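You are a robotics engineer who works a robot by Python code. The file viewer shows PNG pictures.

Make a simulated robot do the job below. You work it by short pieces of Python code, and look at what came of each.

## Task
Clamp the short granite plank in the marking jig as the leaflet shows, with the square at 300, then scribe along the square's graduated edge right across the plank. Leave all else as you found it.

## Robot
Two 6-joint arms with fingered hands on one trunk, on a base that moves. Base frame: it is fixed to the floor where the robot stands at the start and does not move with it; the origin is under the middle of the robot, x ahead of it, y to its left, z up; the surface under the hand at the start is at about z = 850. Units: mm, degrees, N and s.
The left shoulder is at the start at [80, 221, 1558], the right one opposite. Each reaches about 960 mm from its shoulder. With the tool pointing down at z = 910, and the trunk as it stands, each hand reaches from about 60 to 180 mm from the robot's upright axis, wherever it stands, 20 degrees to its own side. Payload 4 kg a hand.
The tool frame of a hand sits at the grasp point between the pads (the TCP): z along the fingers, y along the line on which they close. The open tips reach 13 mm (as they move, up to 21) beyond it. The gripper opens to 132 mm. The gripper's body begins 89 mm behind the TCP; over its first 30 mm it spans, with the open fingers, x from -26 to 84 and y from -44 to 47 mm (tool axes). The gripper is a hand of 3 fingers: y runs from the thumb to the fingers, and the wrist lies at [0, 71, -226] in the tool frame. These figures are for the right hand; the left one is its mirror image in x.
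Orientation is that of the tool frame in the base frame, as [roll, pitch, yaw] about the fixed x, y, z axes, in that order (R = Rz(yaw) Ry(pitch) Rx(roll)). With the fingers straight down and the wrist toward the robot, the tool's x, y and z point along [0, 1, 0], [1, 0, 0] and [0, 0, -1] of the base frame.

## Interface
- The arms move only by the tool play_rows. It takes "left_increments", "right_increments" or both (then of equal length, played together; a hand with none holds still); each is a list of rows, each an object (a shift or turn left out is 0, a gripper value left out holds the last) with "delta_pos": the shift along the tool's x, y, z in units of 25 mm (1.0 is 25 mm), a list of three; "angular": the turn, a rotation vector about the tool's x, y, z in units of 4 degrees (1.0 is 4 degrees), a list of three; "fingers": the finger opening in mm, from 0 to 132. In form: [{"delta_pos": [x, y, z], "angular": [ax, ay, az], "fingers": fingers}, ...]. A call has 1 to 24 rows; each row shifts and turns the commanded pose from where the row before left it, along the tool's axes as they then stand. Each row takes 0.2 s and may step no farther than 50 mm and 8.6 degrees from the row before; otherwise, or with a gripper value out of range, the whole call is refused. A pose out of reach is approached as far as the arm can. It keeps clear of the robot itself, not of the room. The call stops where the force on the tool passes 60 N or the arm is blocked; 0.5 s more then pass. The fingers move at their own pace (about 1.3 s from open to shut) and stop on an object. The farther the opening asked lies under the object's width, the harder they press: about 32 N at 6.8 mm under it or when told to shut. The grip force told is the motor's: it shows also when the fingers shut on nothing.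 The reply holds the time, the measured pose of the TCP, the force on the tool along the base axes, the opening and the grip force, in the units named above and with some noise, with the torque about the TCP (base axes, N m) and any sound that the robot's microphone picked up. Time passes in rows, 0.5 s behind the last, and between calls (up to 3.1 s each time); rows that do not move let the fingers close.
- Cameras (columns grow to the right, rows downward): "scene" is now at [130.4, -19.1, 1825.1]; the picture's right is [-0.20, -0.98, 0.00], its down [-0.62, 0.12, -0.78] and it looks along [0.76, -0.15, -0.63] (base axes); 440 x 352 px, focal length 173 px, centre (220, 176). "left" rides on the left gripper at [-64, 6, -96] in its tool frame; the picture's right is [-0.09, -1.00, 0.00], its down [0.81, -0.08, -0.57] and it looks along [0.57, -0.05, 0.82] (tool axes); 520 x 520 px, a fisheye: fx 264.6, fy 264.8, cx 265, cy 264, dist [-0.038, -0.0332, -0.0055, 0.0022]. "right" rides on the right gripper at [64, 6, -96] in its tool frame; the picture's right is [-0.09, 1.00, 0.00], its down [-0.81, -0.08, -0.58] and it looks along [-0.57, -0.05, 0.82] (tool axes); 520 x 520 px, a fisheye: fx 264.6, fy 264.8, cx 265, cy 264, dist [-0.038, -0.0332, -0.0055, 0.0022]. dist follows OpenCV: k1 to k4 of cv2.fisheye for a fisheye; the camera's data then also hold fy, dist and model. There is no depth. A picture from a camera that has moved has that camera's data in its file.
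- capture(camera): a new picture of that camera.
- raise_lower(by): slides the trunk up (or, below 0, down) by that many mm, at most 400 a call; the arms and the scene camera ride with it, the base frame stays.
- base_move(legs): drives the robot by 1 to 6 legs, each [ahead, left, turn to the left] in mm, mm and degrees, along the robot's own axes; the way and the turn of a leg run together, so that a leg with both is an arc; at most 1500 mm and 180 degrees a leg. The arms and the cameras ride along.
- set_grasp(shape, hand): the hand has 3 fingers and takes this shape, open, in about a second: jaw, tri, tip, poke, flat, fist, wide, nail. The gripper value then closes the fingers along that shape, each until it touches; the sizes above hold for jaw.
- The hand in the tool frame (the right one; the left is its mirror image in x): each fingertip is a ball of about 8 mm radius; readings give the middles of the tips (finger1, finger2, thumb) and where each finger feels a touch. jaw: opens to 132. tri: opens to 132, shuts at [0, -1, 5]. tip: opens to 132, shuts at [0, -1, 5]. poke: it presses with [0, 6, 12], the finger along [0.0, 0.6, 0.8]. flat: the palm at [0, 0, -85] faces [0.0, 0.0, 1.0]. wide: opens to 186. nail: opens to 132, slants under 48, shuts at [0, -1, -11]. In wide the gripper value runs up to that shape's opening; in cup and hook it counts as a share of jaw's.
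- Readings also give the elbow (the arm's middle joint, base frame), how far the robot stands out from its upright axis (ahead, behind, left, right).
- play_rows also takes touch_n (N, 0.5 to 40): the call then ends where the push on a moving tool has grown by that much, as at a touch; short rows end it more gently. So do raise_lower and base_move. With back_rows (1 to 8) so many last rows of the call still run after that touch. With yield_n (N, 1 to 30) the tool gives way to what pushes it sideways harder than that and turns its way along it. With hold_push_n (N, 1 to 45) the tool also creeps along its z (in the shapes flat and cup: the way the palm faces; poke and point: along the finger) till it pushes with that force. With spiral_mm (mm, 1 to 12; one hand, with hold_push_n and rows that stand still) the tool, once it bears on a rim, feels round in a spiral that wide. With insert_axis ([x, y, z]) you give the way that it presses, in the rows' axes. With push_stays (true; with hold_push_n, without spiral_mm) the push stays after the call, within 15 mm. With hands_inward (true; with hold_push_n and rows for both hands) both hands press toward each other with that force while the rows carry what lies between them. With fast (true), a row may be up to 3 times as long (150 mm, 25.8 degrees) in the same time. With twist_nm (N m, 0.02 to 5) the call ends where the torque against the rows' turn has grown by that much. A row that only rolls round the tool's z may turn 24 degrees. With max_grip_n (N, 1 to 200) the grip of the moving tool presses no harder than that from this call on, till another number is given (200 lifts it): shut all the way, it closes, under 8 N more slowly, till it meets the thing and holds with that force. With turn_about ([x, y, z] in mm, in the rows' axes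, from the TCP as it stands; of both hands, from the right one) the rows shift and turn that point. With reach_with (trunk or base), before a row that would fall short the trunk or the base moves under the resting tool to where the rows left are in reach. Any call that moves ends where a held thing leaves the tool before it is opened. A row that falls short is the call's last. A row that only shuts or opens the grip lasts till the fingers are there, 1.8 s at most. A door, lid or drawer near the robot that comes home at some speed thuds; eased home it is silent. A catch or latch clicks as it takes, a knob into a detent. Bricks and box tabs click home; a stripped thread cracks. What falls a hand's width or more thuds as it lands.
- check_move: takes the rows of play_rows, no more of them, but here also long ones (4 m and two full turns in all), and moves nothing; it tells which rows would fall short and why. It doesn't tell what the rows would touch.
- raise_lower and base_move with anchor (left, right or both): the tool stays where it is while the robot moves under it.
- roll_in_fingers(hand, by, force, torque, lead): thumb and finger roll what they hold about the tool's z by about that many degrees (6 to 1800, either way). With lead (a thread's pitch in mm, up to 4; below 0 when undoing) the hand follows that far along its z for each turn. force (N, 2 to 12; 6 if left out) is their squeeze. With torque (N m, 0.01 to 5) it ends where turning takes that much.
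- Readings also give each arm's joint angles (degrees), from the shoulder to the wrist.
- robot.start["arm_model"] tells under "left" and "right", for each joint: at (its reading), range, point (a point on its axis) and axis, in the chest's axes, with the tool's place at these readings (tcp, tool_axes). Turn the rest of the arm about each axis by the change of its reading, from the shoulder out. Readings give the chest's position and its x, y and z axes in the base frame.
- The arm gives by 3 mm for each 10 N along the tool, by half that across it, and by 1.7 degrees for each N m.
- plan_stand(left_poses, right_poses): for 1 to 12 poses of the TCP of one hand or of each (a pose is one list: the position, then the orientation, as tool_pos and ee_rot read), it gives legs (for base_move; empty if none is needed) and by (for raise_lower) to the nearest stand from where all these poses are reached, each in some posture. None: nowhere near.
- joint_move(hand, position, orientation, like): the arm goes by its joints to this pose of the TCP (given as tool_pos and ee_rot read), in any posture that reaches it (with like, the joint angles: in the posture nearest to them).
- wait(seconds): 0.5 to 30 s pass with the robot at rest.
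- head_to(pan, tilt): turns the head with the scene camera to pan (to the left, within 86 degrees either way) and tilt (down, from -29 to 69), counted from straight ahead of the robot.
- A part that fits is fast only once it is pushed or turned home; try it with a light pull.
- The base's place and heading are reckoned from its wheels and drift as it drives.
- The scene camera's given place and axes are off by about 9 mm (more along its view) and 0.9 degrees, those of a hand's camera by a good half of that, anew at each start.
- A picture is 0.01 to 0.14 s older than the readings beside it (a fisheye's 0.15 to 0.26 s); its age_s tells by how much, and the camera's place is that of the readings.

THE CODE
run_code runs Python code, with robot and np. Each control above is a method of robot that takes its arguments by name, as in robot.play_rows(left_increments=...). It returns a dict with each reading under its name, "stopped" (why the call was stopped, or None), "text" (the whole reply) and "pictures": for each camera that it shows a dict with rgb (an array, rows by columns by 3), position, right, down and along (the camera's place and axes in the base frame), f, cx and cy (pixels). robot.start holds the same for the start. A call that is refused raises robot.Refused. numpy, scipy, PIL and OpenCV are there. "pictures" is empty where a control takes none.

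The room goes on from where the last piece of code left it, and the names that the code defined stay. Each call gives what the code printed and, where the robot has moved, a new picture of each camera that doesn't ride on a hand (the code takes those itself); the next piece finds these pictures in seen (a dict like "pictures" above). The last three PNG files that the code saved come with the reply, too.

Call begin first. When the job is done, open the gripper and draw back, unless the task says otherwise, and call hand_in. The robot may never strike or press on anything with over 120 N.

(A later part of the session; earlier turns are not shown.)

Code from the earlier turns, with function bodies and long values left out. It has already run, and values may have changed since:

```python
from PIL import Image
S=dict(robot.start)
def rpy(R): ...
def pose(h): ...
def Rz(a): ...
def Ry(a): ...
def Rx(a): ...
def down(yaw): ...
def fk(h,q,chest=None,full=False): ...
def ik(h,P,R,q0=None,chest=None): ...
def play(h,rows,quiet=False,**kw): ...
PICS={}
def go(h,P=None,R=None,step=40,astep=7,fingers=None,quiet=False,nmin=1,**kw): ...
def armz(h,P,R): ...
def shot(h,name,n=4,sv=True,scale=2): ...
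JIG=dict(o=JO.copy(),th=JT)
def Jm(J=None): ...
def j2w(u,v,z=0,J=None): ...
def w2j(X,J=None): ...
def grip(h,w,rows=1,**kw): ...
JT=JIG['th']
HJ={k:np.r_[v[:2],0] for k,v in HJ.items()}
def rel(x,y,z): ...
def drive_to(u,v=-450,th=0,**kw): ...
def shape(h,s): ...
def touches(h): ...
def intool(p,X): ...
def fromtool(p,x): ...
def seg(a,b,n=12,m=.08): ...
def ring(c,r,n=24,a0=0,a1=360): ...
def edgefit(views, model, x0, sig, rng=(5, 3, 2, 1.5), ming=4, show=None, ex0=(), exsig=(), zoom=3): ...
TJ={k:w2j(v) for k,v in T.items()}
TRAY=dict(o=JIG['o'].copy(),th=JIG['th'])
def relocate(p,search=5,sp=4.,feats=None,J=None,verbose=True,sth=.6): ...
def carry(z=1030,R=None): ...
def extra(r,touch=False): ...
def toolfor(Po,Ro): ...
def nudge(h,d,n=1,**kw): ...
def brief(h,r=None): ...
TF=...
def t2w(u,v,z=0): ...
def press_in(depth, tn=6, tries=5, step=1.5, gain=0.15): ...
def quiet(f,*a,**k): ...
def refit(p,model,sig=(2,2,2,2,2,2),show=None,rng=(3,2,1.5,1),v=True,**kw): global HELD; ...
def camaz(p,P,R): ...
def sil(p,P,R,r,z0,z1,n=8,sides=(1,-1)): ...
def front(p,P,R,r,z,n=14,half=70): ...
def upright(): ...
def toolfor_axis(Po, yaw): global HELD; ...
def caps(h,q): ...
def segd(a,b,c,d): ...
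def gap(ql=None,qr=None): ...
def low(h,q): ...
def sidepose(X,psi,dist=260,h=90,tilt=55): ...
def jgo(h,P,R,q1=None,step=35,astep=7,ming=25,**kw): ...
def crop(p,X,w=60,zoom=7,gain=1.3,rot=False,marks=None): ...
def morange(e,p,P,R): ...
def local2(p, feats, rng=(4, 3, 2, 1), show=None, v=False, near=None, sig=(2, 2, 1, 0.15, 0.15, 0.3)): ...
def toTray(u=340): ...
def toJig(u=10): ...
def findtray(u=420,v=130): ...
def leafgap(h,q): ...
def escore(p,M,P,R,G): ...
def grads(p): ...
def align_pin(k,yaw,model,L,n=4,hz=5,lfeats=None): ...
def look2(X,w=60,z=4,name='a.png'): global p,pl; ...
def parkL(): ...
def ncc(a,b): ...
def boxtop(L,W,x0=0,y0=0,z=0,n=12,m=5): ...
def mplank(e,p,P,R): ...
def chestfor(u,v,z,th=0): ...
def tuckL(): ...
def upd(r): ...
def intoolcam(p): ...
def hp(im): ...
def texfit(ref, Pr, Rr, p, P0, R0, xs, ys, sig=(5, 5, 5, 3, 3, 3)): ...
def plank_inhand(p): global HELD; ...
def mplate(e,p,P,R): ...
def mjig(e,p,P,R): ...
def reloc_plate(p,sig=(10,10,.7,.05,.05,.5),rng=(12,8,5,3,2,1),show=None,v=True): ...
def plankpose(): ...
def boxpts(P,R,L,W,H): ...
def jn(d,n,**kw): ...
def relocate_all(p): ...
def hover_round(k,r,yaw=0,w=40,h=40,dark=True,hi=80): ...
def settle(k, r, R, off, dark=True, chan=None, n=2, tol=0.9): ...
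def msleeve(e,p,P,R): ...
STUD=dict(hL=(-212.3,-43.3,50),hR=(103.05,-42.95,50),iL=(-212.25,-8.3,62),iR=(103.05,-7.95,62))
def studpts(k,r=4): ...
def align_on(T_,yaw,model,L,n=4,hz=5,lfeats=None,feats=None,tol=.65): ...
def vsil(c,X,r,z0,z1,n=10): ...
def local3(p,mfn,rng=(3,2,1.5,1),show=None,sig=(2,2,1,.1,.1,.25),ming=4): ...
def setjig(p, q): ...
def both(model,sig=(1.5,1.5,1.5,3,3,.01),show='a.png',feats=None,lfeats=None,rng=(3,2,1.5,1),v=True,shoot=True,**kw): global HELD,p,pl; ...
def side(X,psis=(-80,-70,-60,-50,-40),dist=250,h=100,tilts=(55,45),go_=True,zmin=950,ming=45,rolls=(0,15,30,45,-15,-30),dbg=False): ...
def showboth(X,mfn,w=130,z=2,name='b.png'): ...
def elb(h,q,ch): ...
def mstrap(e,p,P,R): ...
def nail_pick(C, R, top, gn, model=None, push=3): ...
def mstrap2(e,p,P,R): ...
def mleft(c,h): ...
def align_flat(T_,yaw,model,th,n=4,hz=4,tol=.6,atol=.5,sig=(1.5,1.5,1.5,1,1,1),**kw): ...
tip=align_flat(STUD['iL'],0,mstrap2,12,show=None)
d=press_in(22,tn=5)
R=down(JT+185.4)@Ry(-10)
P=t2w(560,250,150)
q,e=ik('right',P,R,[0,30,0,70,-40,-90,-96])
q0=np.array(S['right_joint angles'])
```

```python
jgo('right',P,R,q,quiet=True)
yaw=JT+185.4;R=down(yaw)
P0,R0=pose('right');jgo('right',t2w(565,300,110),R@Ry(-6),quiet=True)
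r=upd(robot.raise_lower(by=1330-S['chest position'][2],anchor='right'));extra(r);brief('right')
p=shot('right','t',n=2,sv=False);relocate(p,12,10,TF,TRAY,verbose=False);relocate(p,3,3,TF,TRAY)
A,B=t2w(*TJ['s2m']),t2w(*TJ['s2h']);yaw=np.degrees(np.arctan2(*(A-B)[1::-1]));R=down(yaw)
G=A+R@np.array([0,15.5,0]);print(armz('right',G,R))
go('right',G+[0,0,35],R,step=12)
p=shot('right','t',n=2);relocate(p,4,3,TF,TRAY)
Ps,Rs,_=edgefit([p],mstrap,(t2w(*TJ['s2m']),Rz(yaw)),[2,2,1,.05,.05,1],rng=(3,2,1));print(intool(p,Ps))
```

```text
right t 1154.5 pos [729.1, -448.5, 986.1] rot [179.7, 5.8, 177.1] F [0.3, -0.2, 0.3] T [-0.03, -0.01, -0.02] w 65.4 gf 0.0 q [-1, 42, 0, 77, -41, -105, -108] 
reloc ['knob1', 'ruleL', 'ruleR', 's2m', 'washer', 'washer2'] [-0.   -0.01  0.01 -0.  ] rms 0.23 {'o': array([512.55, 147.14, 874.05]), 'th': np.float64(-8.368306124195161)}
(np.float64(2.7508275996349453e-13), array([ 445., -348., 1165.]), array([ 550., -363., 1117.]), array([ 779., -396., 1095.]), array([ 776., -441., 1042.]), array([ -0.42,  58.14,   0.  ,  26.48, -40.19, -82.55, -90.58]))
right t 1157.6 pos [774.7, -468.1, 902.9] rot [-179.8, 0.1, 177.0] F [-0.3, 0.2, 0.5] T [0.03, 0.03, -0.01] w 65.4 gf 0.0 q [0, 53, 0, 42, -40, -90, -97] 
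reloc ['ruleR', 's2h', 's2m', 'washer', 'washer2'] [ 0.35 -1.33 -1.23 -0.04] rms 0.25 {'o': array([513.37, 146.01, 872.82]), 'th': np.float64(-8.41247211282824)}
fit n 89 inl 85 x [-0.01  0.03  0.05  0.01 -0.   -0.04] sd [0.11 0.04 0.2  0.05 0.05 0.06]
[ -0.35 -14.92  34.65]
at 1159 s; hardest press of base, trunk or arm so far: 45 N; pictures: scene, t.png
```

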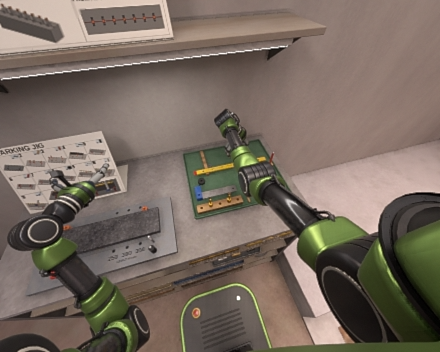

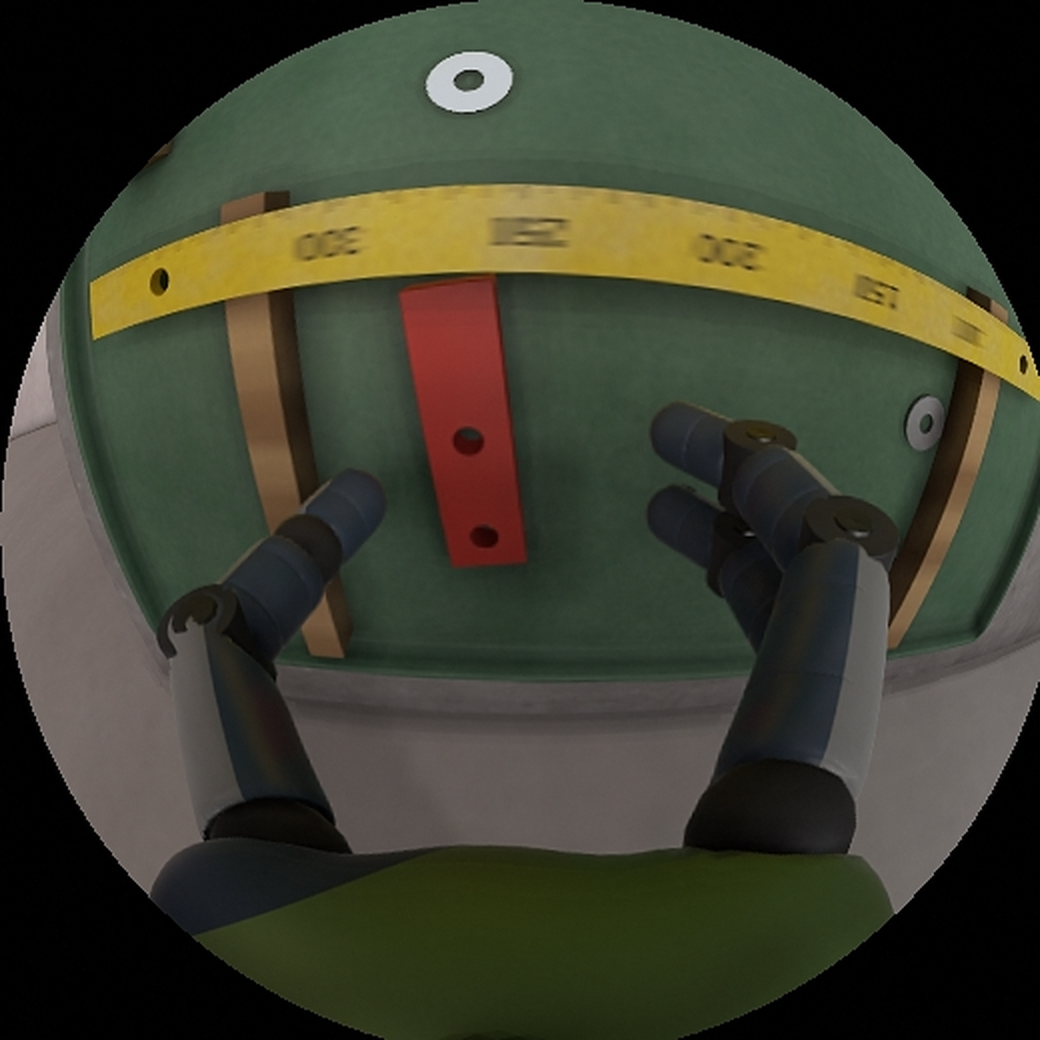

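```python
r=upd(robot.raise_lower(by=-45,anchor='right'));extra(r)
p=shot('right','t',n=2,sv=False);Ps,Rs,_=edgefit([p],mstrap,(Ps,Rs),[3,3,2,.05,.05,1],rng=(5,3,2,1))
go('right',Ps+R@np.array([0,15,0])+[0,0,14],R,step=5,touch_n=3,quiet=True);assert not S['stopped']
p=shot('right','t',n=2,sv=False)
Ps,Rs,_=edgefit([p],mstrap,(Ps,Rs),[2,2,2,.05,.05,1],rng=(4,3,2,1));e=intool(p,Ps);print(e)
nudge('right',R@np.array([e[0],e[1]+15,0]),quiet=True)
nudge('right',[0,0,-(e[2]-2)],12,touch_n=2.5);touches('right')
for w in (58,50,42,34): grip('right',w,quiet=True,max_grip_n=8)
grip('right',0,max_grip_n=10);touches('right')
nudge('right',R@np.array([-9,8,0]),5,quiet=True)
grip('right',40,quiet=True);nudge('right',[0,0,35],4,quiet=True)
shape('right','nail');grip('right',38,quiet=True)
p=shot('right','t',n=2,sv=False)
Ps,Rs,_=edgefit([p],mstrap,(fromtool(p,[0,0,37]),Rz(yaw)),[4,4,3,.05,.05,2],rng=(8,5,3,2,1),show='a.png');print(intool(p,Ps),w2j(Ps,TRAY))
```

```text
fit n 89 inl 87 x [ 1.   -0.9   0.35  0.01 -0.01  0.01] sd [0.11 0.04 0.2  0.05 0.05 0.06]
fit n 90 inl 86 x [-0.68 -0.11  0.32  0.01 -0.01  0.12] sd [0.13 0.04 0.18 0.05 0.05 0.06]
[ -1.38 -15.49  12.64]
right t 1167.3 pos [776.3, -468.1, 871.2] rot [180.0, -0.4, 177.1] F [0.1, 0.0, -0.3] T [-0.01, -0.01, 0.02] w 65.4 gf 0.1 q [0, 54, 0, 42, -40, -92, -98] 
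right t 1173.5 pos [776.4, -468.0, 871.0] rot [180.0, -0.3, 177.2] F [0.4, 0.5, -0.3] T [-0.01, -0.04, -0.02] w 21.3 gf 9.6 q [0, 54, 0, 42, -40, -92, -98] 
right_touch [[11.0, 12.5, 5.0], [-11.3, 12.8, 5.0], [1.0, -12.9, 4.5]]
fit n 90 inl 90 x [ 1.6   2.07  0.8   0.   -0.    1.04] sd [0.09 0.03 0.17 0.05 0.05 0.06]
[ 1.6  -2.07 36.22] [560.25 355.62  -4.52]
at 1182 s; hardest press of base, trunk or arm so far: 45 N; pictures: scene, a.png
```

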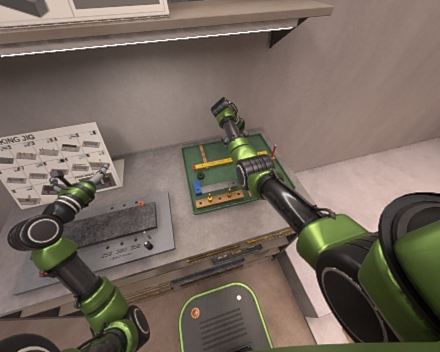

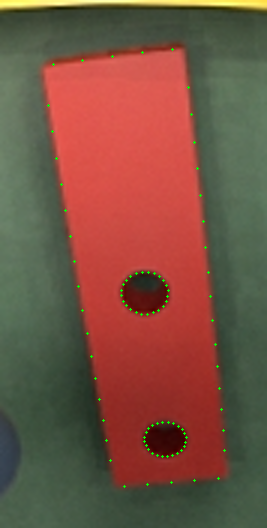

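```python
R=down(np.degrees(np.arctan2(Rs[1,0],Rs[0,0])));print(armz('right',Ps-[0,0,14],R)[::5])
G=nail_pick(Ps,R,10.3,12)
p=shot('right','t',n=2,sv=False)
Ps,Rs,_=edgefit([p],mstrap,(Ps,Rs),[2,2,2,.05,.05,1],rng=(4,3,2,1));e=intool(p,Ps);print(e)
nudge('right',R@np.array([e[0],e[1],0]),quiet=True)
r=nudge('right',[0,0,-(e[2]+14.3)-2],20,touch_n=3);touches('right');assert 'out of reach' not in r['text']
grip('right',0,max_grip_n=14);touches('right')
nudge('right',[0,0,32],4)
p=shot('right','t',n=2,sv=False)
HELD=(np.array([0,0,-14.5]),Rx(180));_=refit(p,mstrap,(2,2,2,4,3,2),rng=(5,3,2,1),show='a.png',zoom=2)
for k in ('s2h','s2m'): TF.pop(k)
```

```text
(np.float64(1.1963448935171682e-12), array([ -0.82,  58.16,   0.  ,  31.41, -39.85, -85.91, -94.27]))
fit n 90 inl 87 x [-0.45  1.16  0.19  0.   -0.01  0.03] sd [0.09 0.02 0.13 0.05 0.05 0.05]
[-0.38  0.98  5.22]
right t 1190.0 pos [784.6, -460.0, 855.3] rot [179.8, 0.1, 178.6] F [0.5, 0.8, 1.0] T [0.0, -0.01, 0.0] w 37.9 gf 0.0 q [-1, 56, 0, 36, -40, -87, -96] STOP
   > stopped in row 20 (right hand): the force on the tool changed by as much as was asked; the commanded pose now lies on the row's line, as far along as the tool got
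right_touch [None, None, [0.3, -28.4, -1.4]]
right t 1192.1 pos [784.1, -461.5, 854.3] rot [179.8, 0.1, 178.6] F [0.6, -0.3, -0.7] T [0.01, 0.0, -0.01] w 22.9 gf 14.3 q [-1, 56, 0, 37, -40, -88, -96] 
right_touch [[12.8, 13.5, -10.3], [-10.9, 13.3, -11.1], [0.1, -12.8, -12.3]]
right t 1193.4 pos [781.8, -461.5, 886.3] rot [179.7, 0.1, 178.6] F [0.0, -0.3, -0.5] T [0.01, 0.01, 0.05] w 22.9 gf 14.1 q [-1, 55, 0, 43, -40, -92, -100] 
held [  0.72  -0.13 -15.3 ] [ 2.18 -0.11 -0.98] fit n 85 inl 82
at 1194 s; hardest press of base, trunk or arm so far: 45 N; pictures: scene, a.png
```

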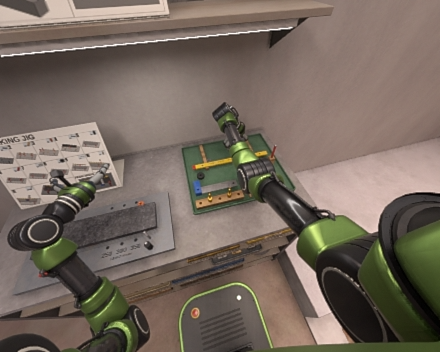

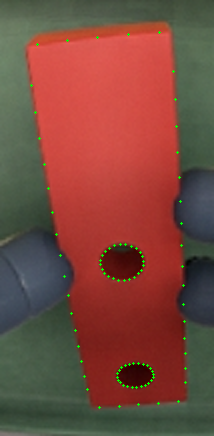

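```python
r=upd(robot.raise_lower(by=1440-S['chest position'][2]));extra(r);brief('right')
P,R=rel(530,-180,1040),down(JT)@Ry(20);q,e=ik('right',P,R,[0,6,0,121,42,-103,101]);q0=np.array(S['right_joint angles'])
lows=[round(low('right',q0+(q-q0)*t)) for t in np.linspace(0,1,9)];print(lows,e);assert min(lows)>990
jgo('right',P,R,q,astep=5,quiet=True)
drive_to(280,-445);parkL();drive_to(90,-455)
jgo('right',*toolfor(j2w(40,-8,150),Rz(JIG['th'])),quiet=True)
p=shot('right','t',n=2,sv=False);relocate(p,search=14,sp=10);reloc_plate(p,sig=(6,6,1,.02,.02,.5),rng=(5,3,2,1));refit(p,mstrap,rng=(6,4,2,1))
go('right',*toolfor(j2w(103.05,-7.95,110),Rz(JIG['th'])),step=15,quiet=True)
go('right',*toolfor(j2w(103.05,-7.95,86),Rz(JIG['th'])),step=10)
side(j2w(103,-20,60),psis=(-95,-105,-85,-115),h=85,dist=265,zmin=955)
def mright(c,h):
    o=[seg((-60,-69.5,0),(188.1,-69.5,0),40,.02),seg((188.1,-69.5,0),(188.1,185,0),40,.02)]+[ring(HJ[k],6.15,16) for k in ('F250','F300','F350')]
    if h=='left': o+=[vsil(c,STUD['iR'],4,3,58,20),vsil(c,STUD['hR'],4,38,48,6),vsil(c,STUD['hR'],11,3,32,10)]
    return np.vstack(o)
MF=mright
P,R,e=both(mstrap2,sig=(1.5,1.5,1.5,1,1,1),show=None);showboth([103,-20,40],mright,w=200,z=1)
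```

```text
right t 1197.0 pos [783.1, -461.4, 1040.0] rot [179.8, 0.1, 178.6] F [0.4, 0.6, -0.2] T [0.01, -0.01, 0.0] w 22.6 gf 13.5 q [-1, 55, 0, 44, -40, -92, -100] 
[1015, 1007, 1008, 1009, 1007, 1011, 1016, 1016, 1013] 6.434838009408657e-12
base [ 33.6 -68.2  -8.6] stop None
park low 1063 leaf 259
base [ 46.4 120.6  -8.8] stop None
reloc ['F250'] [ 2.72  2.87  0.4  -0.01] rms 0.00 {'o': array([515.86, 148.58, 872.97]), 'th': np.float64(-8.39692368041444)}
fit n 91 inl 90 x [-0.12 -0.4  -0.08  0.   -0.02 -0.18] sd [0.08 0.07 0.11 0.02 0.03 0.03]
held [  0.71  -0.37 -15.2 ] [ 1.32 -2.17 -0.93] fit n 85 inl 79 
right t 1220.4 pos [491.0, 47.6, 944.5] rot [178.7, 2.1, -8.0] F [-0.4, -0.8, -0.4] T [0.02, -0.01, 0.03] w 22.1 gf 14.0 q [-21, 6, 0, 108, 37, -98, 122] 
  side -105 55 15 [ 21.  -5.   0. 113.  69. -84. 167.] gap 82 low 974 leaf 251
feat 81 inl 75 / 169 inl 132 fit n 134 inl 117 held [  0.79  -0.25 -14.9 ] [ 2.18 -0.62 -1.31] | in jig [104.51  -7.28  86.99] axis [1.11 1.3 ] []
at 1227 s; hardest press of base, trunk or arm so far: 45 N; pictures: scene, b.png
```

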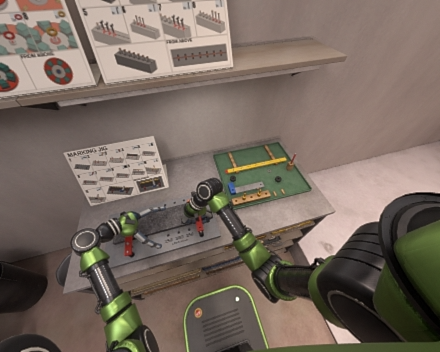

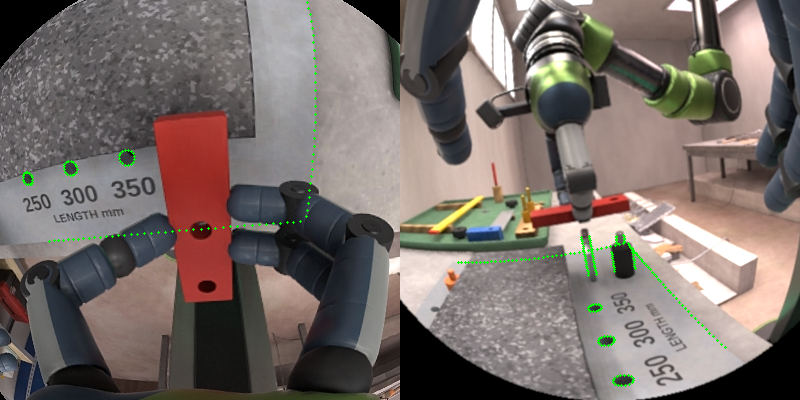

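```python
tip=align_flat(STUD['iR'],0,mstrap2,12,show=None)
if np.linalg.norm(tip[:2])<1:
    d=press_in(tip[2]+8,tn=5)
    if d>tip[2]+5:
        d=press_in(21,tn=6)
        if d>17:
            grip('right',40,quiet=True);nudge('right',[0,0,50],5,quiet=True)
look2(j2w(103,-20,45),w=80,z=3)
```

```text
err [0.56 0.29 2.46] ang [0.25 0.38 0.  ] feat 77 inl 70 / 170 inl 130
err [-0.65 -0.63  4.69] ang [ 0.4  -0.02 -0.01] feat 80 inl 72 / 174 inl 135
err [ 0.03 -0.04  3.78] ang [ 0.07 -0.22  0.17] feat 81 inl 75 / 170 inl 125
  down 11.4 of 11.8 F [ 0.5 -0.1 -0.7] 
  down 18.3 of 21.0 F [-1.6  0.7  4.6] 
right t 1248.2 pos [491.6, 45.6, 952.3] rot [177.4, 0.9, -7.1] F [-0.1, -0.6, 0.0] T [0.0, -0.02, -0.01] w 39.9 gf 0.0 q [-22, 6, 0, 110, 35, -99, 122]
at 1248 s; hardest press of base, trunk or arm so far: 45 N; pictures: scene, a.png
```

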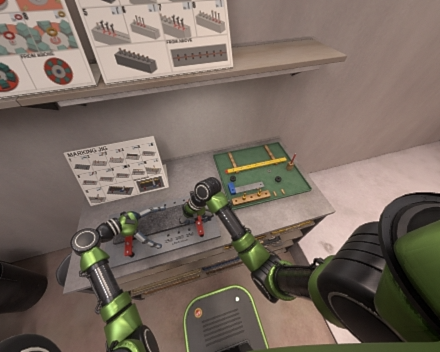

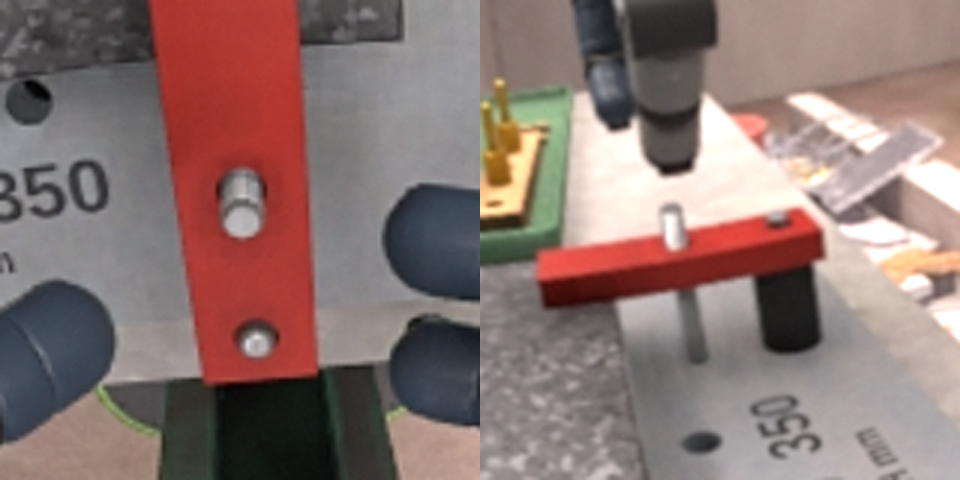

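```python
MF=None;nudge('left',[0,40,50],3,quiet=True);parkL()
grip('right',35,quiet=True)
toTray(330);drive_to(330,-425)
findtray(540,200)
def mwasher(e,p,P,R):
    ro,ri=e if len(e) else WD
    return np.vstack([ring((0,0,0),ro,36),ring((0,0,0),ri,20)])
WD=(12,4.2)
def washer_down(k,yaw,off=(0,0)):
    global Pw
    R=down(JT+yaw);C=t2w(*TF[k][0]);print(armz('right',C+[0,0,-5],R)[::5])
    jgo('right',C+[0,0,90],R@Ry(6),quiet=True);go('right',C+[0,0,35],R,step=12,quiet=True)
    p=shot('right','t',n=2,sv=False);relocate(p,5,4,TF,TRAY)
    Pw,_,e=edgefit([p],mwasher,(t2w(*TF[k][0]),np.eye(3)),[3,3,.7,.01,.01,.01],rng=(5,3,2,1),ex0=WD,exsig=(.3,.2))
    go('right',Pw+[0,0,8]-R@np.r_[off,0],R,step=5,touch_n=3,quiet=True);assert not S['stopped']
    for i in range(3):
        p=shot('right','t',n=2,sv=False)
        Pw,_,_=quiet(edgefit,[p],mwasher,(Pw,np.eye(3)),[3,3,2,.01,.01,.01],rng=(5,3,2,1));e=intool(p,Pw)-np.r_[off,0];print(e)
        if np.linalg.norm(e[:2])<.8: break
        nudge('right',R@np.array([e[0],e[1],0]),quiet=True)
    nudge('right',[0,0,-(e[2]+4)-3],16,touch_n=3);touches('right')
    p=shot('right','t',n=2);Pw,_,_=quiet(edgefit,[p],mwasher,(Pw,np.eye(3)),[3,3,2,.01,.01,.01],rng=(5,3,2,1));print(intool(p,Pw))
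washer_down('washer',0)
```

```text
park low 985 leaf 259
base [  23.8 -103.2   -8.1] stop None
base [  43.6 -113.1   -8.4] stop None
reloc ['knob1', 'ruleL', 'ruleR', 'sqS', 'washer', 'washer2'] [ 0.    0.   -0.01  0.  ] rms 0.14 {'o': array([513.51, 148.26, 873.17]), 'th': np.float64(-8.502781058632287)}
(np.float64(2.706620447520879e-13), array([ 10.49,  37.87,   0.  ,  43.84,  39.21, -90.43,  76.68]))
reloc ['knob2', 'ruleR', 'sqB', 'washer'] [-0.1  -1.3   0.25  0.21] rms 0.20 {'o': array([511.15, 146.41, 873.42]), 'th': np.float64(-8.289785931477368)}
fit n 56 inl 56 x [-0.05  0.08  0.03  0.   -0.    0.   12.    4.26] sd [0.3  0.07 0.68 0.01 0.01 0.01 0.06 0.04]
[ 0.79 -0.05  8.43]
right t 1273.5 pos [662.4, -464.9, 854.3] rot [-179.6, 0.0, -8.3] F [-0.6, -1.0, 1.8] T [0.05, -0.03, -0.02] w 34.6 gf 0.1 q [11, 36, 0, 47, 40, -92, 78] STOP
   > stopped in row 16 (right hand): the force on the tool changed by as much as was asked; the commanded pose now lies on the row's line, as far along as the tool got
right_touch [None, None, [0.5, -25.9, -0.6]]
[ 0.3  -0.78 -4.92]
at 1275 s; hardest press of base, trunk or arm so far: 45 N; pictures: scene, t.png
```

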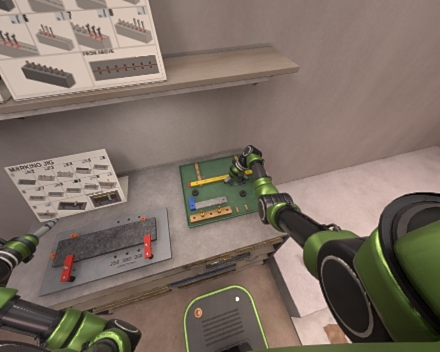

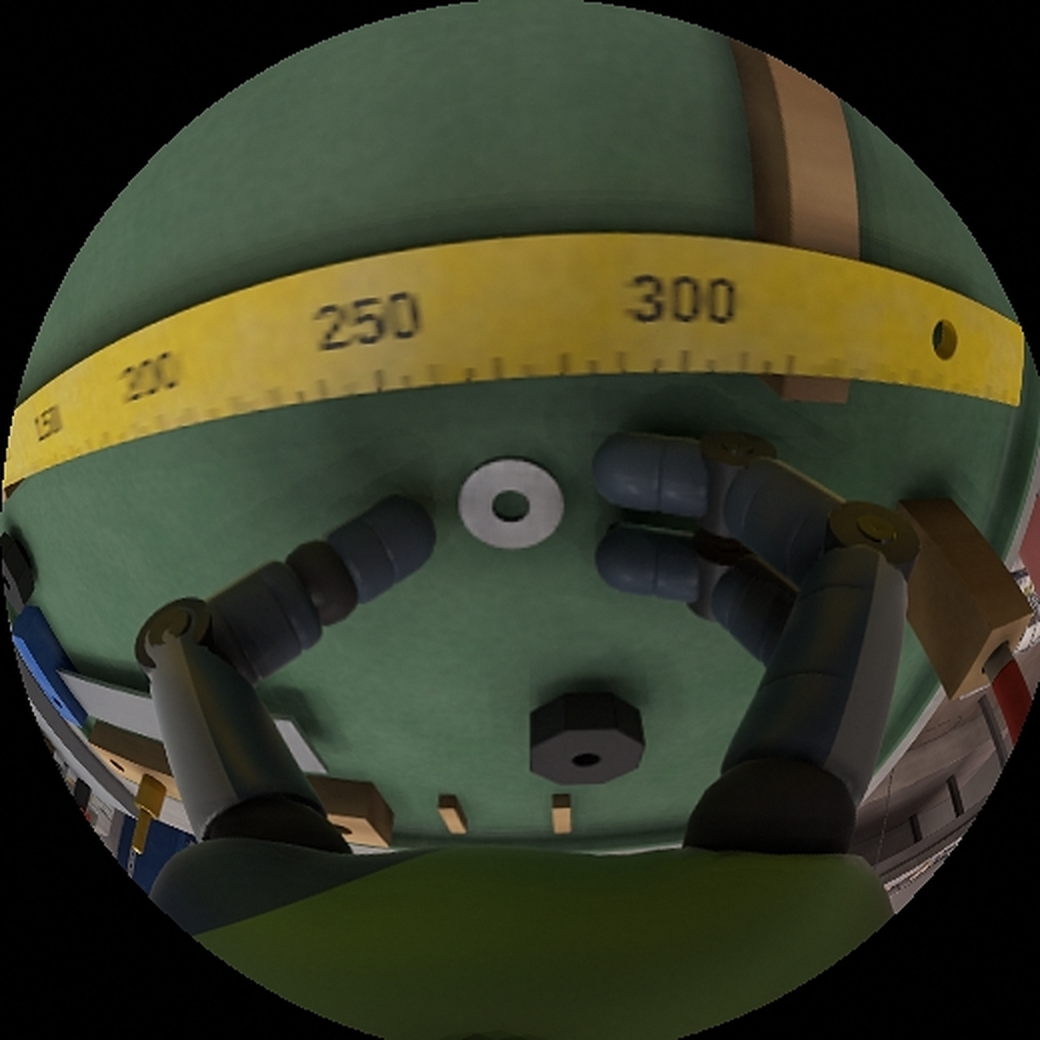

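```python
play('right',[{}]*5,hold_push_n=3);touches('right');print(S['right_fingertips'])
play('right',[{'fingers':0.}]*8,hold_push_n=3,max_grip_n=5);touches('right');print(S['right_fingertips'])
p0=shot('right','t0',n=2,sv=False)
nudge('right',[0,0,32],4);touches('right')
p=shot('right','t',n=2,sv=False)
Image.fromarray(np.hstack([crop(q,fromtool(q,[0,0,-5]),70,4) for q in (p0,p)])).save('a.png')
```

```text
right t 1275.8 pos [662.5, -464.7, 854.5] rot [-179.6, 0.0, -8.3] F [-1.3, -1.1, 3.1] T [0.07, -0.02, 0.03] w 34.2 gf 0.0 q [11, 36, 0, 47, 40, -92, 78] 
right_touch [None, None, [0.1, -26.0, -1.3]]
[[12.5, 25.3, -10.8], [-12.0, 25.7, -10.9], [0.4, -25.9, -11.9]]
right t 1278.5 pos [662.7, -464.4, 854.2] rot [-179.7, 0.0, -8.4] F [-1.5, -0.4, 4.3] T [0.03, 0.02, 0.0] w 11.3 gf 5.3 q [11, 36, 0, 47, 39, -92, 78] 
right_touch [[7.2, 9.1, -2.7], [-7.1, 8.5, -2.7], [-0.7, -12.0, -2.4]]
[[12.3, 14.3, -10.3], [-12.0, 14.8, -9.9], [0.1, -14.1, -11.8]]
right t 1280.8 pos [662.1, -463.3, 884.8] rot [-179.7, 0.0, -8.4] F [0.0, -0.6, -0.8] T [-0.02, 0.0, 0.02] w 11.2 gf 4.8 q [11, 35, 0, 55, 40, -96, 82] 
right_touch [[6.4, 8.7, -2.9], [-6.8, 10.0, -3.6], [-1.6, -12.7, -1.6]]
at 1282 s; hardest press of base, trunk or arm so far: 45 N; pictures: scene, a.png
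```

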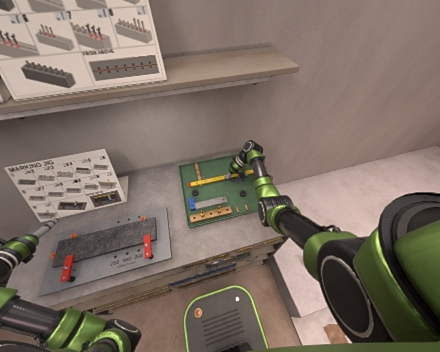

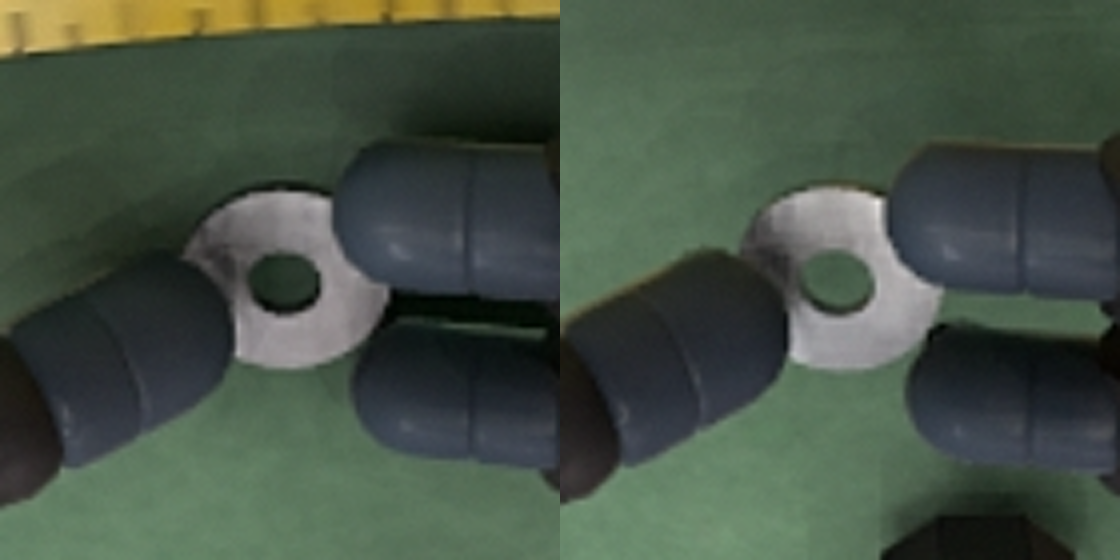

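```python
TF.pop('washer')
WD=(12,4.26)
def mwasher2(e,p,P,R):
    az,d=camaz(p,P,R)
    if p['hand']=='right': return np.vstack([ring((0,0,0),12,12,az-65,az+25),ring((0,0,0),12,12,az+130,az+225),ring((0,0,0),4.26,10,az-70,az+70),ring((0,0,0),4.26,10,az+110,az+250)])
    return np.vstack([sil(p,P,R,12,0,-2,3)])
HELD=(np.array([0,-.8,-4.]),Rx(180));refit(p,mwasher2,(1.5,1.5,1,3,3,.01),rng=(4,3,2,1),show='b.png',zoom=6)
carry(985);jgo('right',rel(530,-180,1030),down(JT)@Ry(20),quiet=True,step=20,astep=4);drive_to(330,-450);drive_to(90,-455)
jgo('right',*toolfor_axis(j2w(103,-8,130),0),quiet=True,step=20,astep=4)
p=shot('right','t',n=2,sv=False);relocate(p,search=14,sp=10);refit(p,mwasher2,(1.5,1.5,1,3,3,.01),rng=(5,3,2,1))
def mstrapfix(u,v):
    return np.vstack([seg((u-12.8,v+20,47),(u-12.8,v+47,47),8),seg((u+12.8,v+20,47),(u+12.8,v+47,47),8)])
go('right',*toolfor_axis(j2w(103.05,-7.95,72),0),step=10)
side(j2w(103,-8,62),psis=(-105,-95,-85,-115),h=60,dist=265,zmin=950)
def mright(c,h):
    o=[seg((-60,-69.5,0),(188.1,-69.5,0),40,.02),seg((188.1,-69.5,0),(188.1,185,0),40,.02)]+[ring(HJ[k],6.15,16) for k in ('F250','F300','F350')]
    if h=='left': o+=[vsil(c,STUD['iR'],4,3,30,14),vsil(c,STUD['iR'],4,50,59,8),vsil(c,STUD['hR'],11,3,30,10)]
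    return np.vstack(o)
MF=mright
P,R,e=both(mwasher2,sig=(1,1,1,2,2,.01),show=None)
def pair(X,marks,w=45,z=6,name='a.png'):
    Image.fromarray(np.hstack([crop(PICS['aL'],np.array(X,float),w,z,marks=marks),crop(PICS['bL'],np.array(X,float),w,z,rot=True,marks=marks)])).save(name)
pair([103,-8,64],np.vstack([ring(STUD['iR'],3.3,12)[:,:3],ring(P,12,24)[:,:3]]))
```

```text
held [ 2.83 -0.51 -9.48] [-4.34 -1.01  0.04] fit n 35 inl 33 
base [  26.4 -106.8   -8.2] stop None
base [ 46.3 125.3  -8.6] stop None
reloc ['F250', 'F300', 'F350'] [-1.32  0.14 -0.58 -0.09] rms 0.05 {'o': array([513.89, 148.81, 872.75]), 'th': np.float64(-8.73036099977184)}
held [ 1.94 -0.15 -7.49] [-2.74 -0.07  0.02] fit n 33 inl 31 
right t 1295.5 pos [488.2, 44.5, 935.4] rot [-177.0, -0.1, -8.3] F [0.2, 0.0, 0.0] T [0.05, -0.01, -0.02] w 10.3 gf 5.2 q [-19, 3, 0, 109, 40, -94, 118] 
Traceback (most recent call last):
  File "code131", line 15, in <module>
    side(j2w(103,-8,62),psis=(-105,-95,-85,-115),h=60,dist=265,zmin=950)
    ~~~~^^^^^^^^^^^^^^^^^^^^^^^^^^^^^^^^^^^^^^^^^^^^^^^^^^^^^^^^^^^^^^^^
  File "code112", line 44, in side
    raise RuntimeError('no side view')
RuntimeError: no side view
at 1296 s; hardest press of base, trunk or arm so far: 45 N; pictures: scene, b.png
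```

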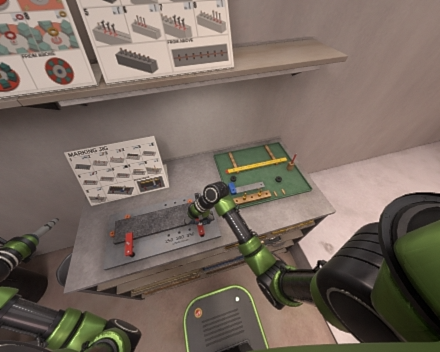

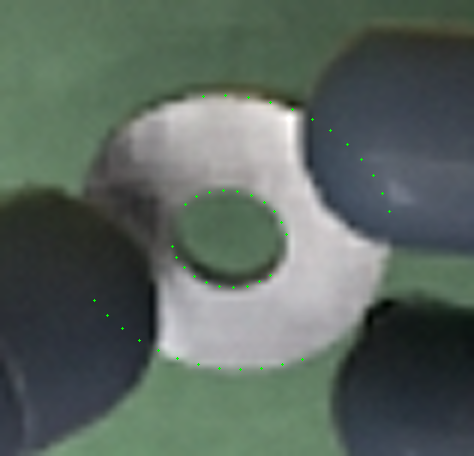

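```python
def mwasher2(e,p,P,R):
    az,d=camaz(p,P,R)
    if p['hand']=='right': return np.vstack([ring((0,0,0),12,14,az-22,az+60),ring((0,0,0),12,14,az+150,az+235),ring((0,0,0),4.26,10,az-70,az+70),ring((0,0,0),4.26,10,az+110,az+250)])
    return np.vstack([sil(p,P,R,12,0,-2,3)])
p=shot('right','t',n=2,sv=False)
HELD=(np.array([0,-.8,-4.8]),Rx(180));refit(p,mwasher2,(1.5,1.5,.5,1.5,1.5,.01),rng=(4,3,2,1),show='b.png',zoom=6)
go('right',*toolfor_axis(j2w(103.05,-7.95,72),0),step=10)
side(j2w(103,-8,62),psis=(-105,-95,-85,-115),h=85,dist=265,zmin=955)
def mright(c,h):
    o=[seg((-60,-69.5,0),(188.1,-69.5,0),40,.02),seg((188.1,-69.5,0),(188.1,185,0),40,.02)]+[ring(HJ[k],6.15,16) for k in ('F250','F300','F350')]
    if h=='left': o+=[vsil(c,STUD['iR'],4,3,25,14),vsil(c,STUD['hR'],11,3,25,10)]
    return np.vstack(o)
MF=mright
P,R,e=both(mwasher2,sig=(1,1,.4,1,1,.01),show=None)
def pair(X,marks,w=45,z=6,name='a.png'):
    Image.fromarray(np.hstack([crop(PICS['aL'],np.array(X,float),w,z,marks=marks),crop(PICS['bL'],np.array(X,float),w,z,rot=True,marks=marks)])).save(name)
pair([103,-8,64],np.vstack([ring(STUD['iR'],3.3,12)[:,:3],ring(P,12,24)[:,:3]]))
```

```text
held [ 0.64 -0.32 -5.28] [-1.35  2.54 -0.03] fit n 45 inl 40 
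right t 1297.9 pos [490.3, 46.2, 938.4] rot [-178.6, -2.1, -8.8] F [-0.9, 0.7, 0.0] T [-0.01, -0.01, 0.0] w 10.3 gf 5.2 q [-21, 2, 0, 110, 37, -93, 119] 
  side -105 55 15 [ 20.  -3.   0. 111.  69. -83. 168.] gap 90 low 976 leaf 244
feat 87 inl 77 / 151 inl 98 fit n 50 inl 44 held [-0.23 -0.4  -3.94] [-1.34  3.69 -0.09] | in jig [103.71  -7.77  70.68] axis [0.1  2.03] []
at 1305 s; hardest press of base, trunk or arm so far: 45 N; pictures: scene, b.png, a.png
```

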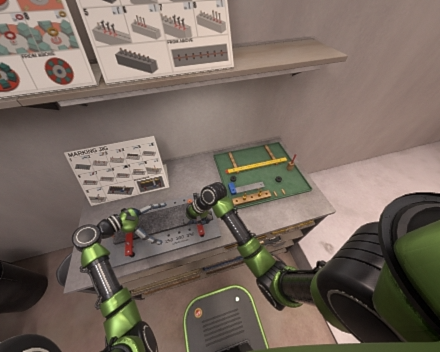

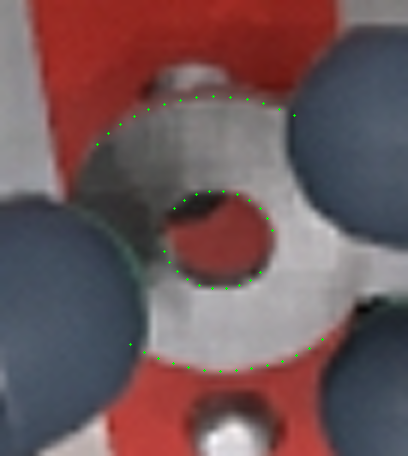

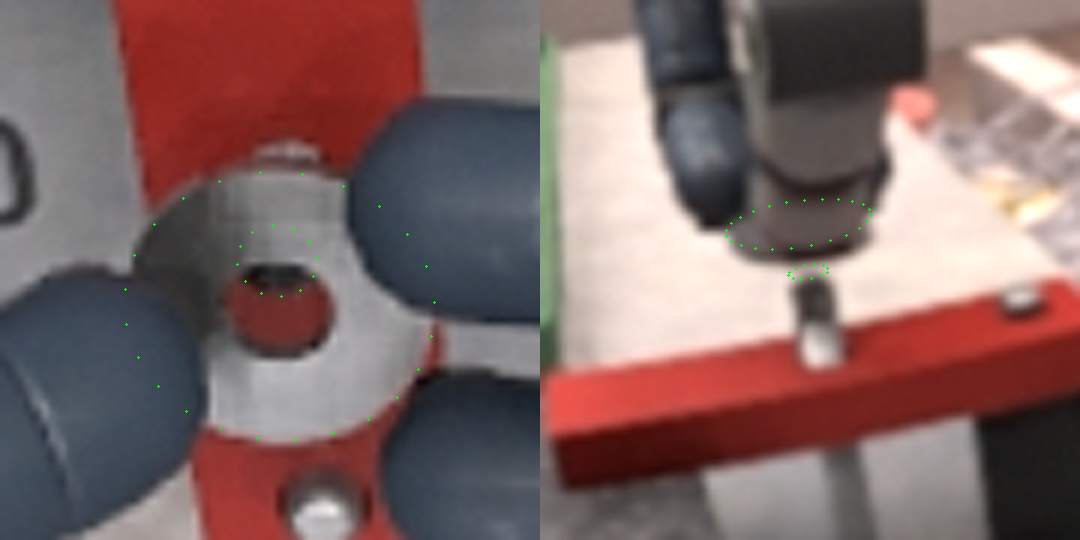

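```python
def washer_check(k):
    P,R,e=both(mwasher2,sig=(1,1,.3,.7,.7,.01),show=None,v=False);err=P-np.array(STUD[k]);print('err',err,HELD[0],rpy(Rx(180)@HELD[1]))
    pair(np.array(STUD[k])+[0,0,2],np.vstack([ring(STUD[k],3.3,12)[:,:3],ring(P,12,24)[:,:3]]),w=35,z=6);return err
nudge('right',Jm()@np.array([-.6,0,-5]),4,quiet=True,touch_n=2)
err=washer_check('iR')
```

```text
err [-0.99 -0.68  4.85] [ 0.05 -0.34 -4.65] [-1.55  3.74 -0.09]
at 1309 s; hardest press of base, trunk or arm so far: 45 N; pictures: scene, a.png
```

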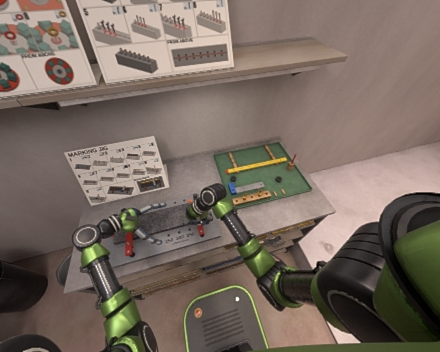

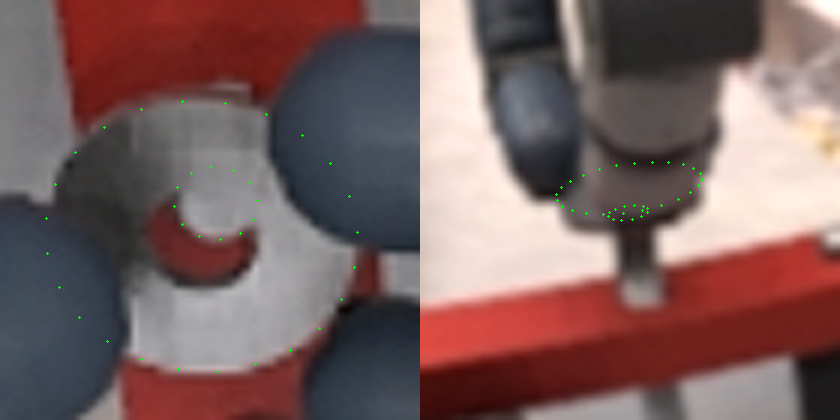

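```python
for i in range(3):
    nudge('right',Jm()@np.array([-err[0],-err[1],0]),1,quiet=True)
    err=washer_check('iR')
    if np.linalg.norm(err[:2])<.6: break
nudge('right',[0,0,-err[2]-4],10,touch_n=2)
err=washer_check('iR')
```

```text
err [ 0.53 -0.35  4.14] [ 0.03 -0.33 -4.57] [-1.43  4.11 -0.1 ]
err [-0.44  0.29  3.72] [-0.01 -0.32 -4.56] [-1.25  3.92 -0.09]
right t 1316.9 pos [491.8, 49.2, 931.6] rot [-178.6, -2.1, -8.8] F [-0.1, -0.9, -0.4] T [0.03, -0.02, -0.01] w 11.2 gf 5.6 q [-21, 2, 0, 109, 37, -92, 118] STOP
   > stopped in row 5 (right hand): the force on the tool changed by as much as was asked; the commanded pose now lies on the row's line, as far along as the tool got
err [-1.95  0.22  2.17] [-0.24 -1.08 -5.03] [-4.59  7.16 -0.26]
at 1319 s; hardest press of base, trunk or arm so far: 45 N; pictures: scene, a.png
```

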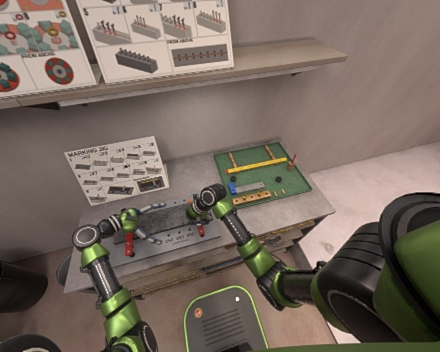

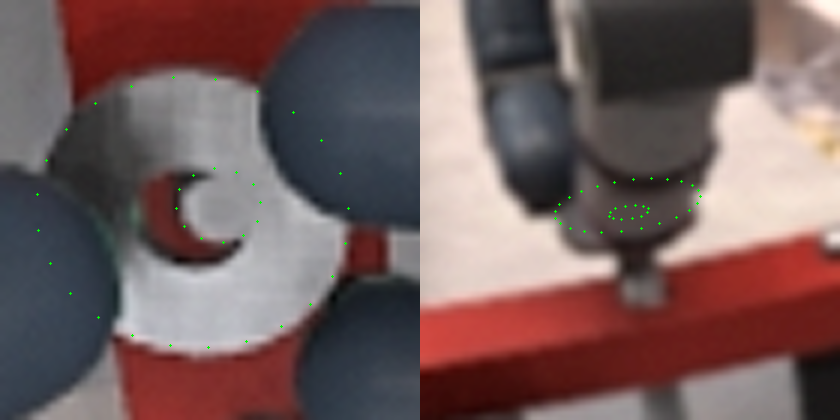

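```python
for i in range(6):
    if np.linalg.norm(err[:2])>.7: nudge('right',Jm()@np.array([-err[0]*.9,-err[1]*.9,0]),1,quiet=True)
    else: nudge('right',[0,0,-2],3,touch_n=2,quiet=True)
    err=washer_check('iR')
    if err[2]<-1.5: break
```

```text
err [0.59 1.09 2.8 ] [ 0.13  0.02 -5.2 ] [-2.73  9.62 -0.42]
err [-0.07 -0.35  2.58] [-0.19 -0.63 -4.56] [-2.64  5.12 -0.21]
   > stopped in row 3 (right hand): the force on the tool changed by as much as was asked; the commanded pose now lies on the row's line, as far along as the tool got
err [ 0.17 -1.2   0.82] [ 0.08 -0.81 -4.78] [-2.79  3.81 -0.14]
err [0.12 0.47 0.85] [-0.14 -0.82 -4.58] [-2.77  3.79 -0.14]
err [ 0.32 -0.25 -1.32] [-0.47 -0.84 -4.25] [-2.76  3.49 -0.13]
err [ 0.59  0.08 -3.73] [-0.26 -0.85 -4.37] [-3.42  5.78 -0.25]
at 1340 s; hardest press of base, trunk or arm so far: 45 N; pictures: scene, a.png
```

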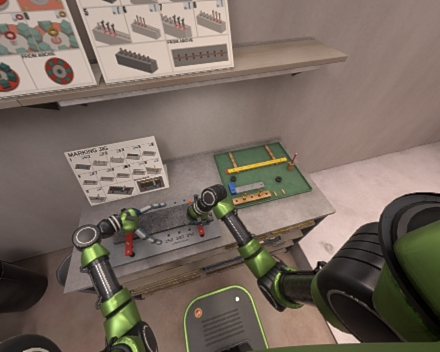

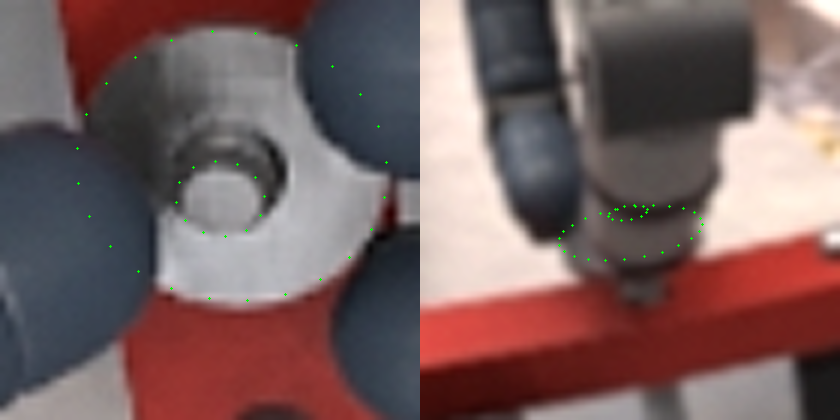

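```python
nudge('right',Jm()@np.array([-.4,0,-6]),8,touch_n=3)
grip('right',32,quiet=True);nudge('right',[0,0,45],5,quiet=True)
look2(j2w(103,-8,50),w=45,z=5)
```

```text
right t 1341.9 pos [490.6, 48.2, 919.1] rot [-178.6, -2.1, -8.8] F [-0.7, -0.7, -0.4] T [-0.03, 0.03, -0.01] w 11.0 gf 4.5 q [-21, 2, 0, 108, 37, -90, 117] 
right t 1346.5 pos [490.7, 46.6, 966.2] rot [-178.6, -2.1, -8.8] F [0.4, -0.4, 0.0] T [0.0, 0.04, 0.02] w 31.6 gf 0.0 q [-21, 4, 0, 114, 38, -96, 122]
at 1346 s; hardest press of base, trunk or arm so far: 45 N; pictures: scene, a.png
```

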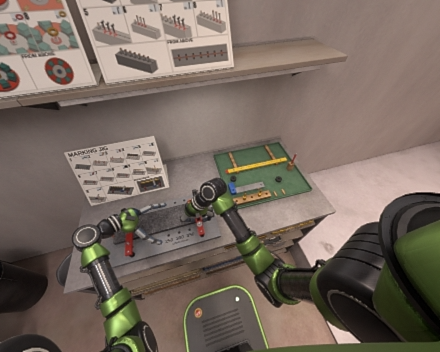

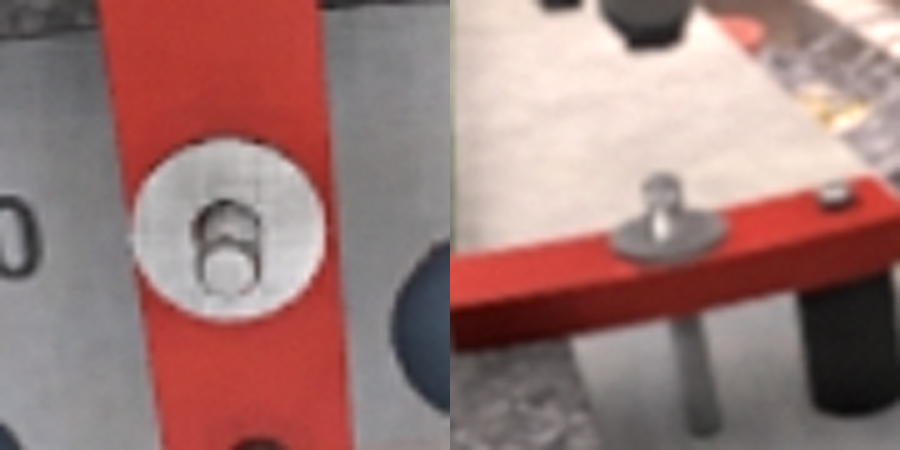

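```python
MF=None
nudge('right',[0,0,25],2,quiet=True)
shape('right','poke');upd(robot.wait(seconds=.5));print(S['right_fingertips'],S['right_grip_width'])
p=shot('right','t',n=1,sv=False);pl=shot('left','tl',n=2,sv=False)
X=pose('right')[0]
Image.fromarray(np.hstack([p['rgb'],crop(pl,X+[0,0,30],130,2,rot=True)])).save('a.png')
```

```text
[[12.3, 14.6, -21.7], [-12.4, 14.0, -22.0], [0.3, 27.2, -14.6]] 0.0
at 1351 s; hardest press of base, trunk or arm so far: 45 N; pictures: scene, a.png
```

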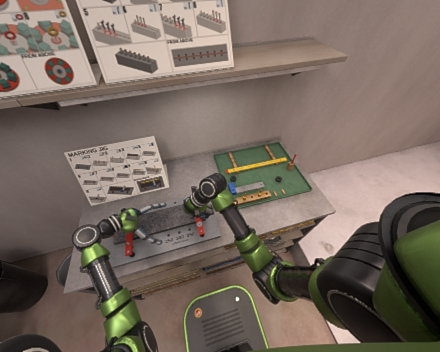

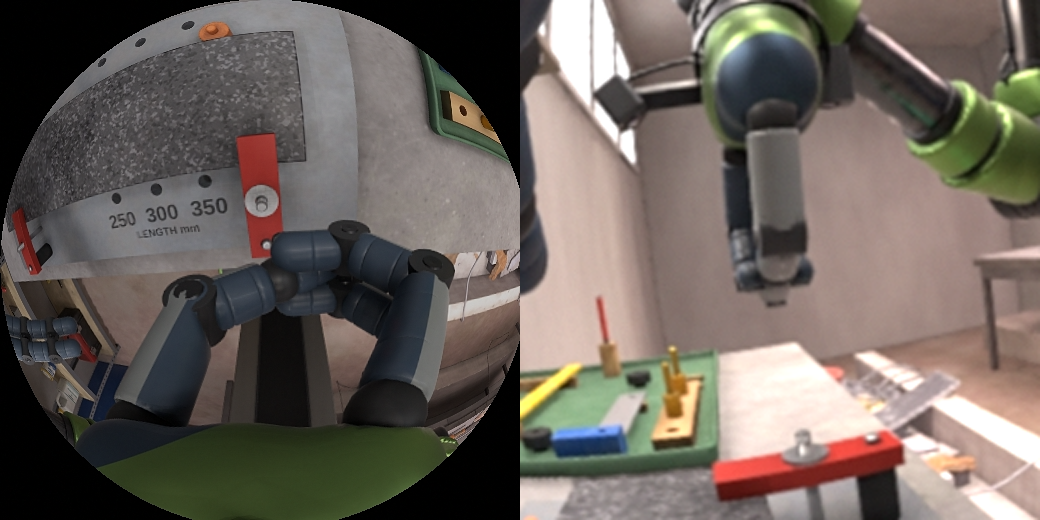

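```python
grip('right',132);upd(robot.wait(seconds=1));print(S['right_fingertips'],S['right_grip_width'])
p=shot('right','t',n=1,sv=False);pl=shot('left','tl',n=2,sv=False)
Image.fromarray(np.hstack([p['rgb'],crop(pl,X+[0,0,30],130,2,rot=True)])).save('a.png')
```

```text
right t 1351.3 pos [490.6, 47.5, 991.3] rot [-178.6, -2.1, -8.8] F [0.0, 0.2, -0.2] T [0.0, -0.02, 0.0] w 0.0 gf 0.0 q [-21, 5, 0, 116, 38, -100, 124] 
[[12.3, 14.6, -21.7], [-11.8, 13.3, -22.7], [0.3, 27.2, -14.6]] 0.0
at 1354 s; hardest press of base, trunk or arm so far: 45 N; pictures: scene, a.png
```

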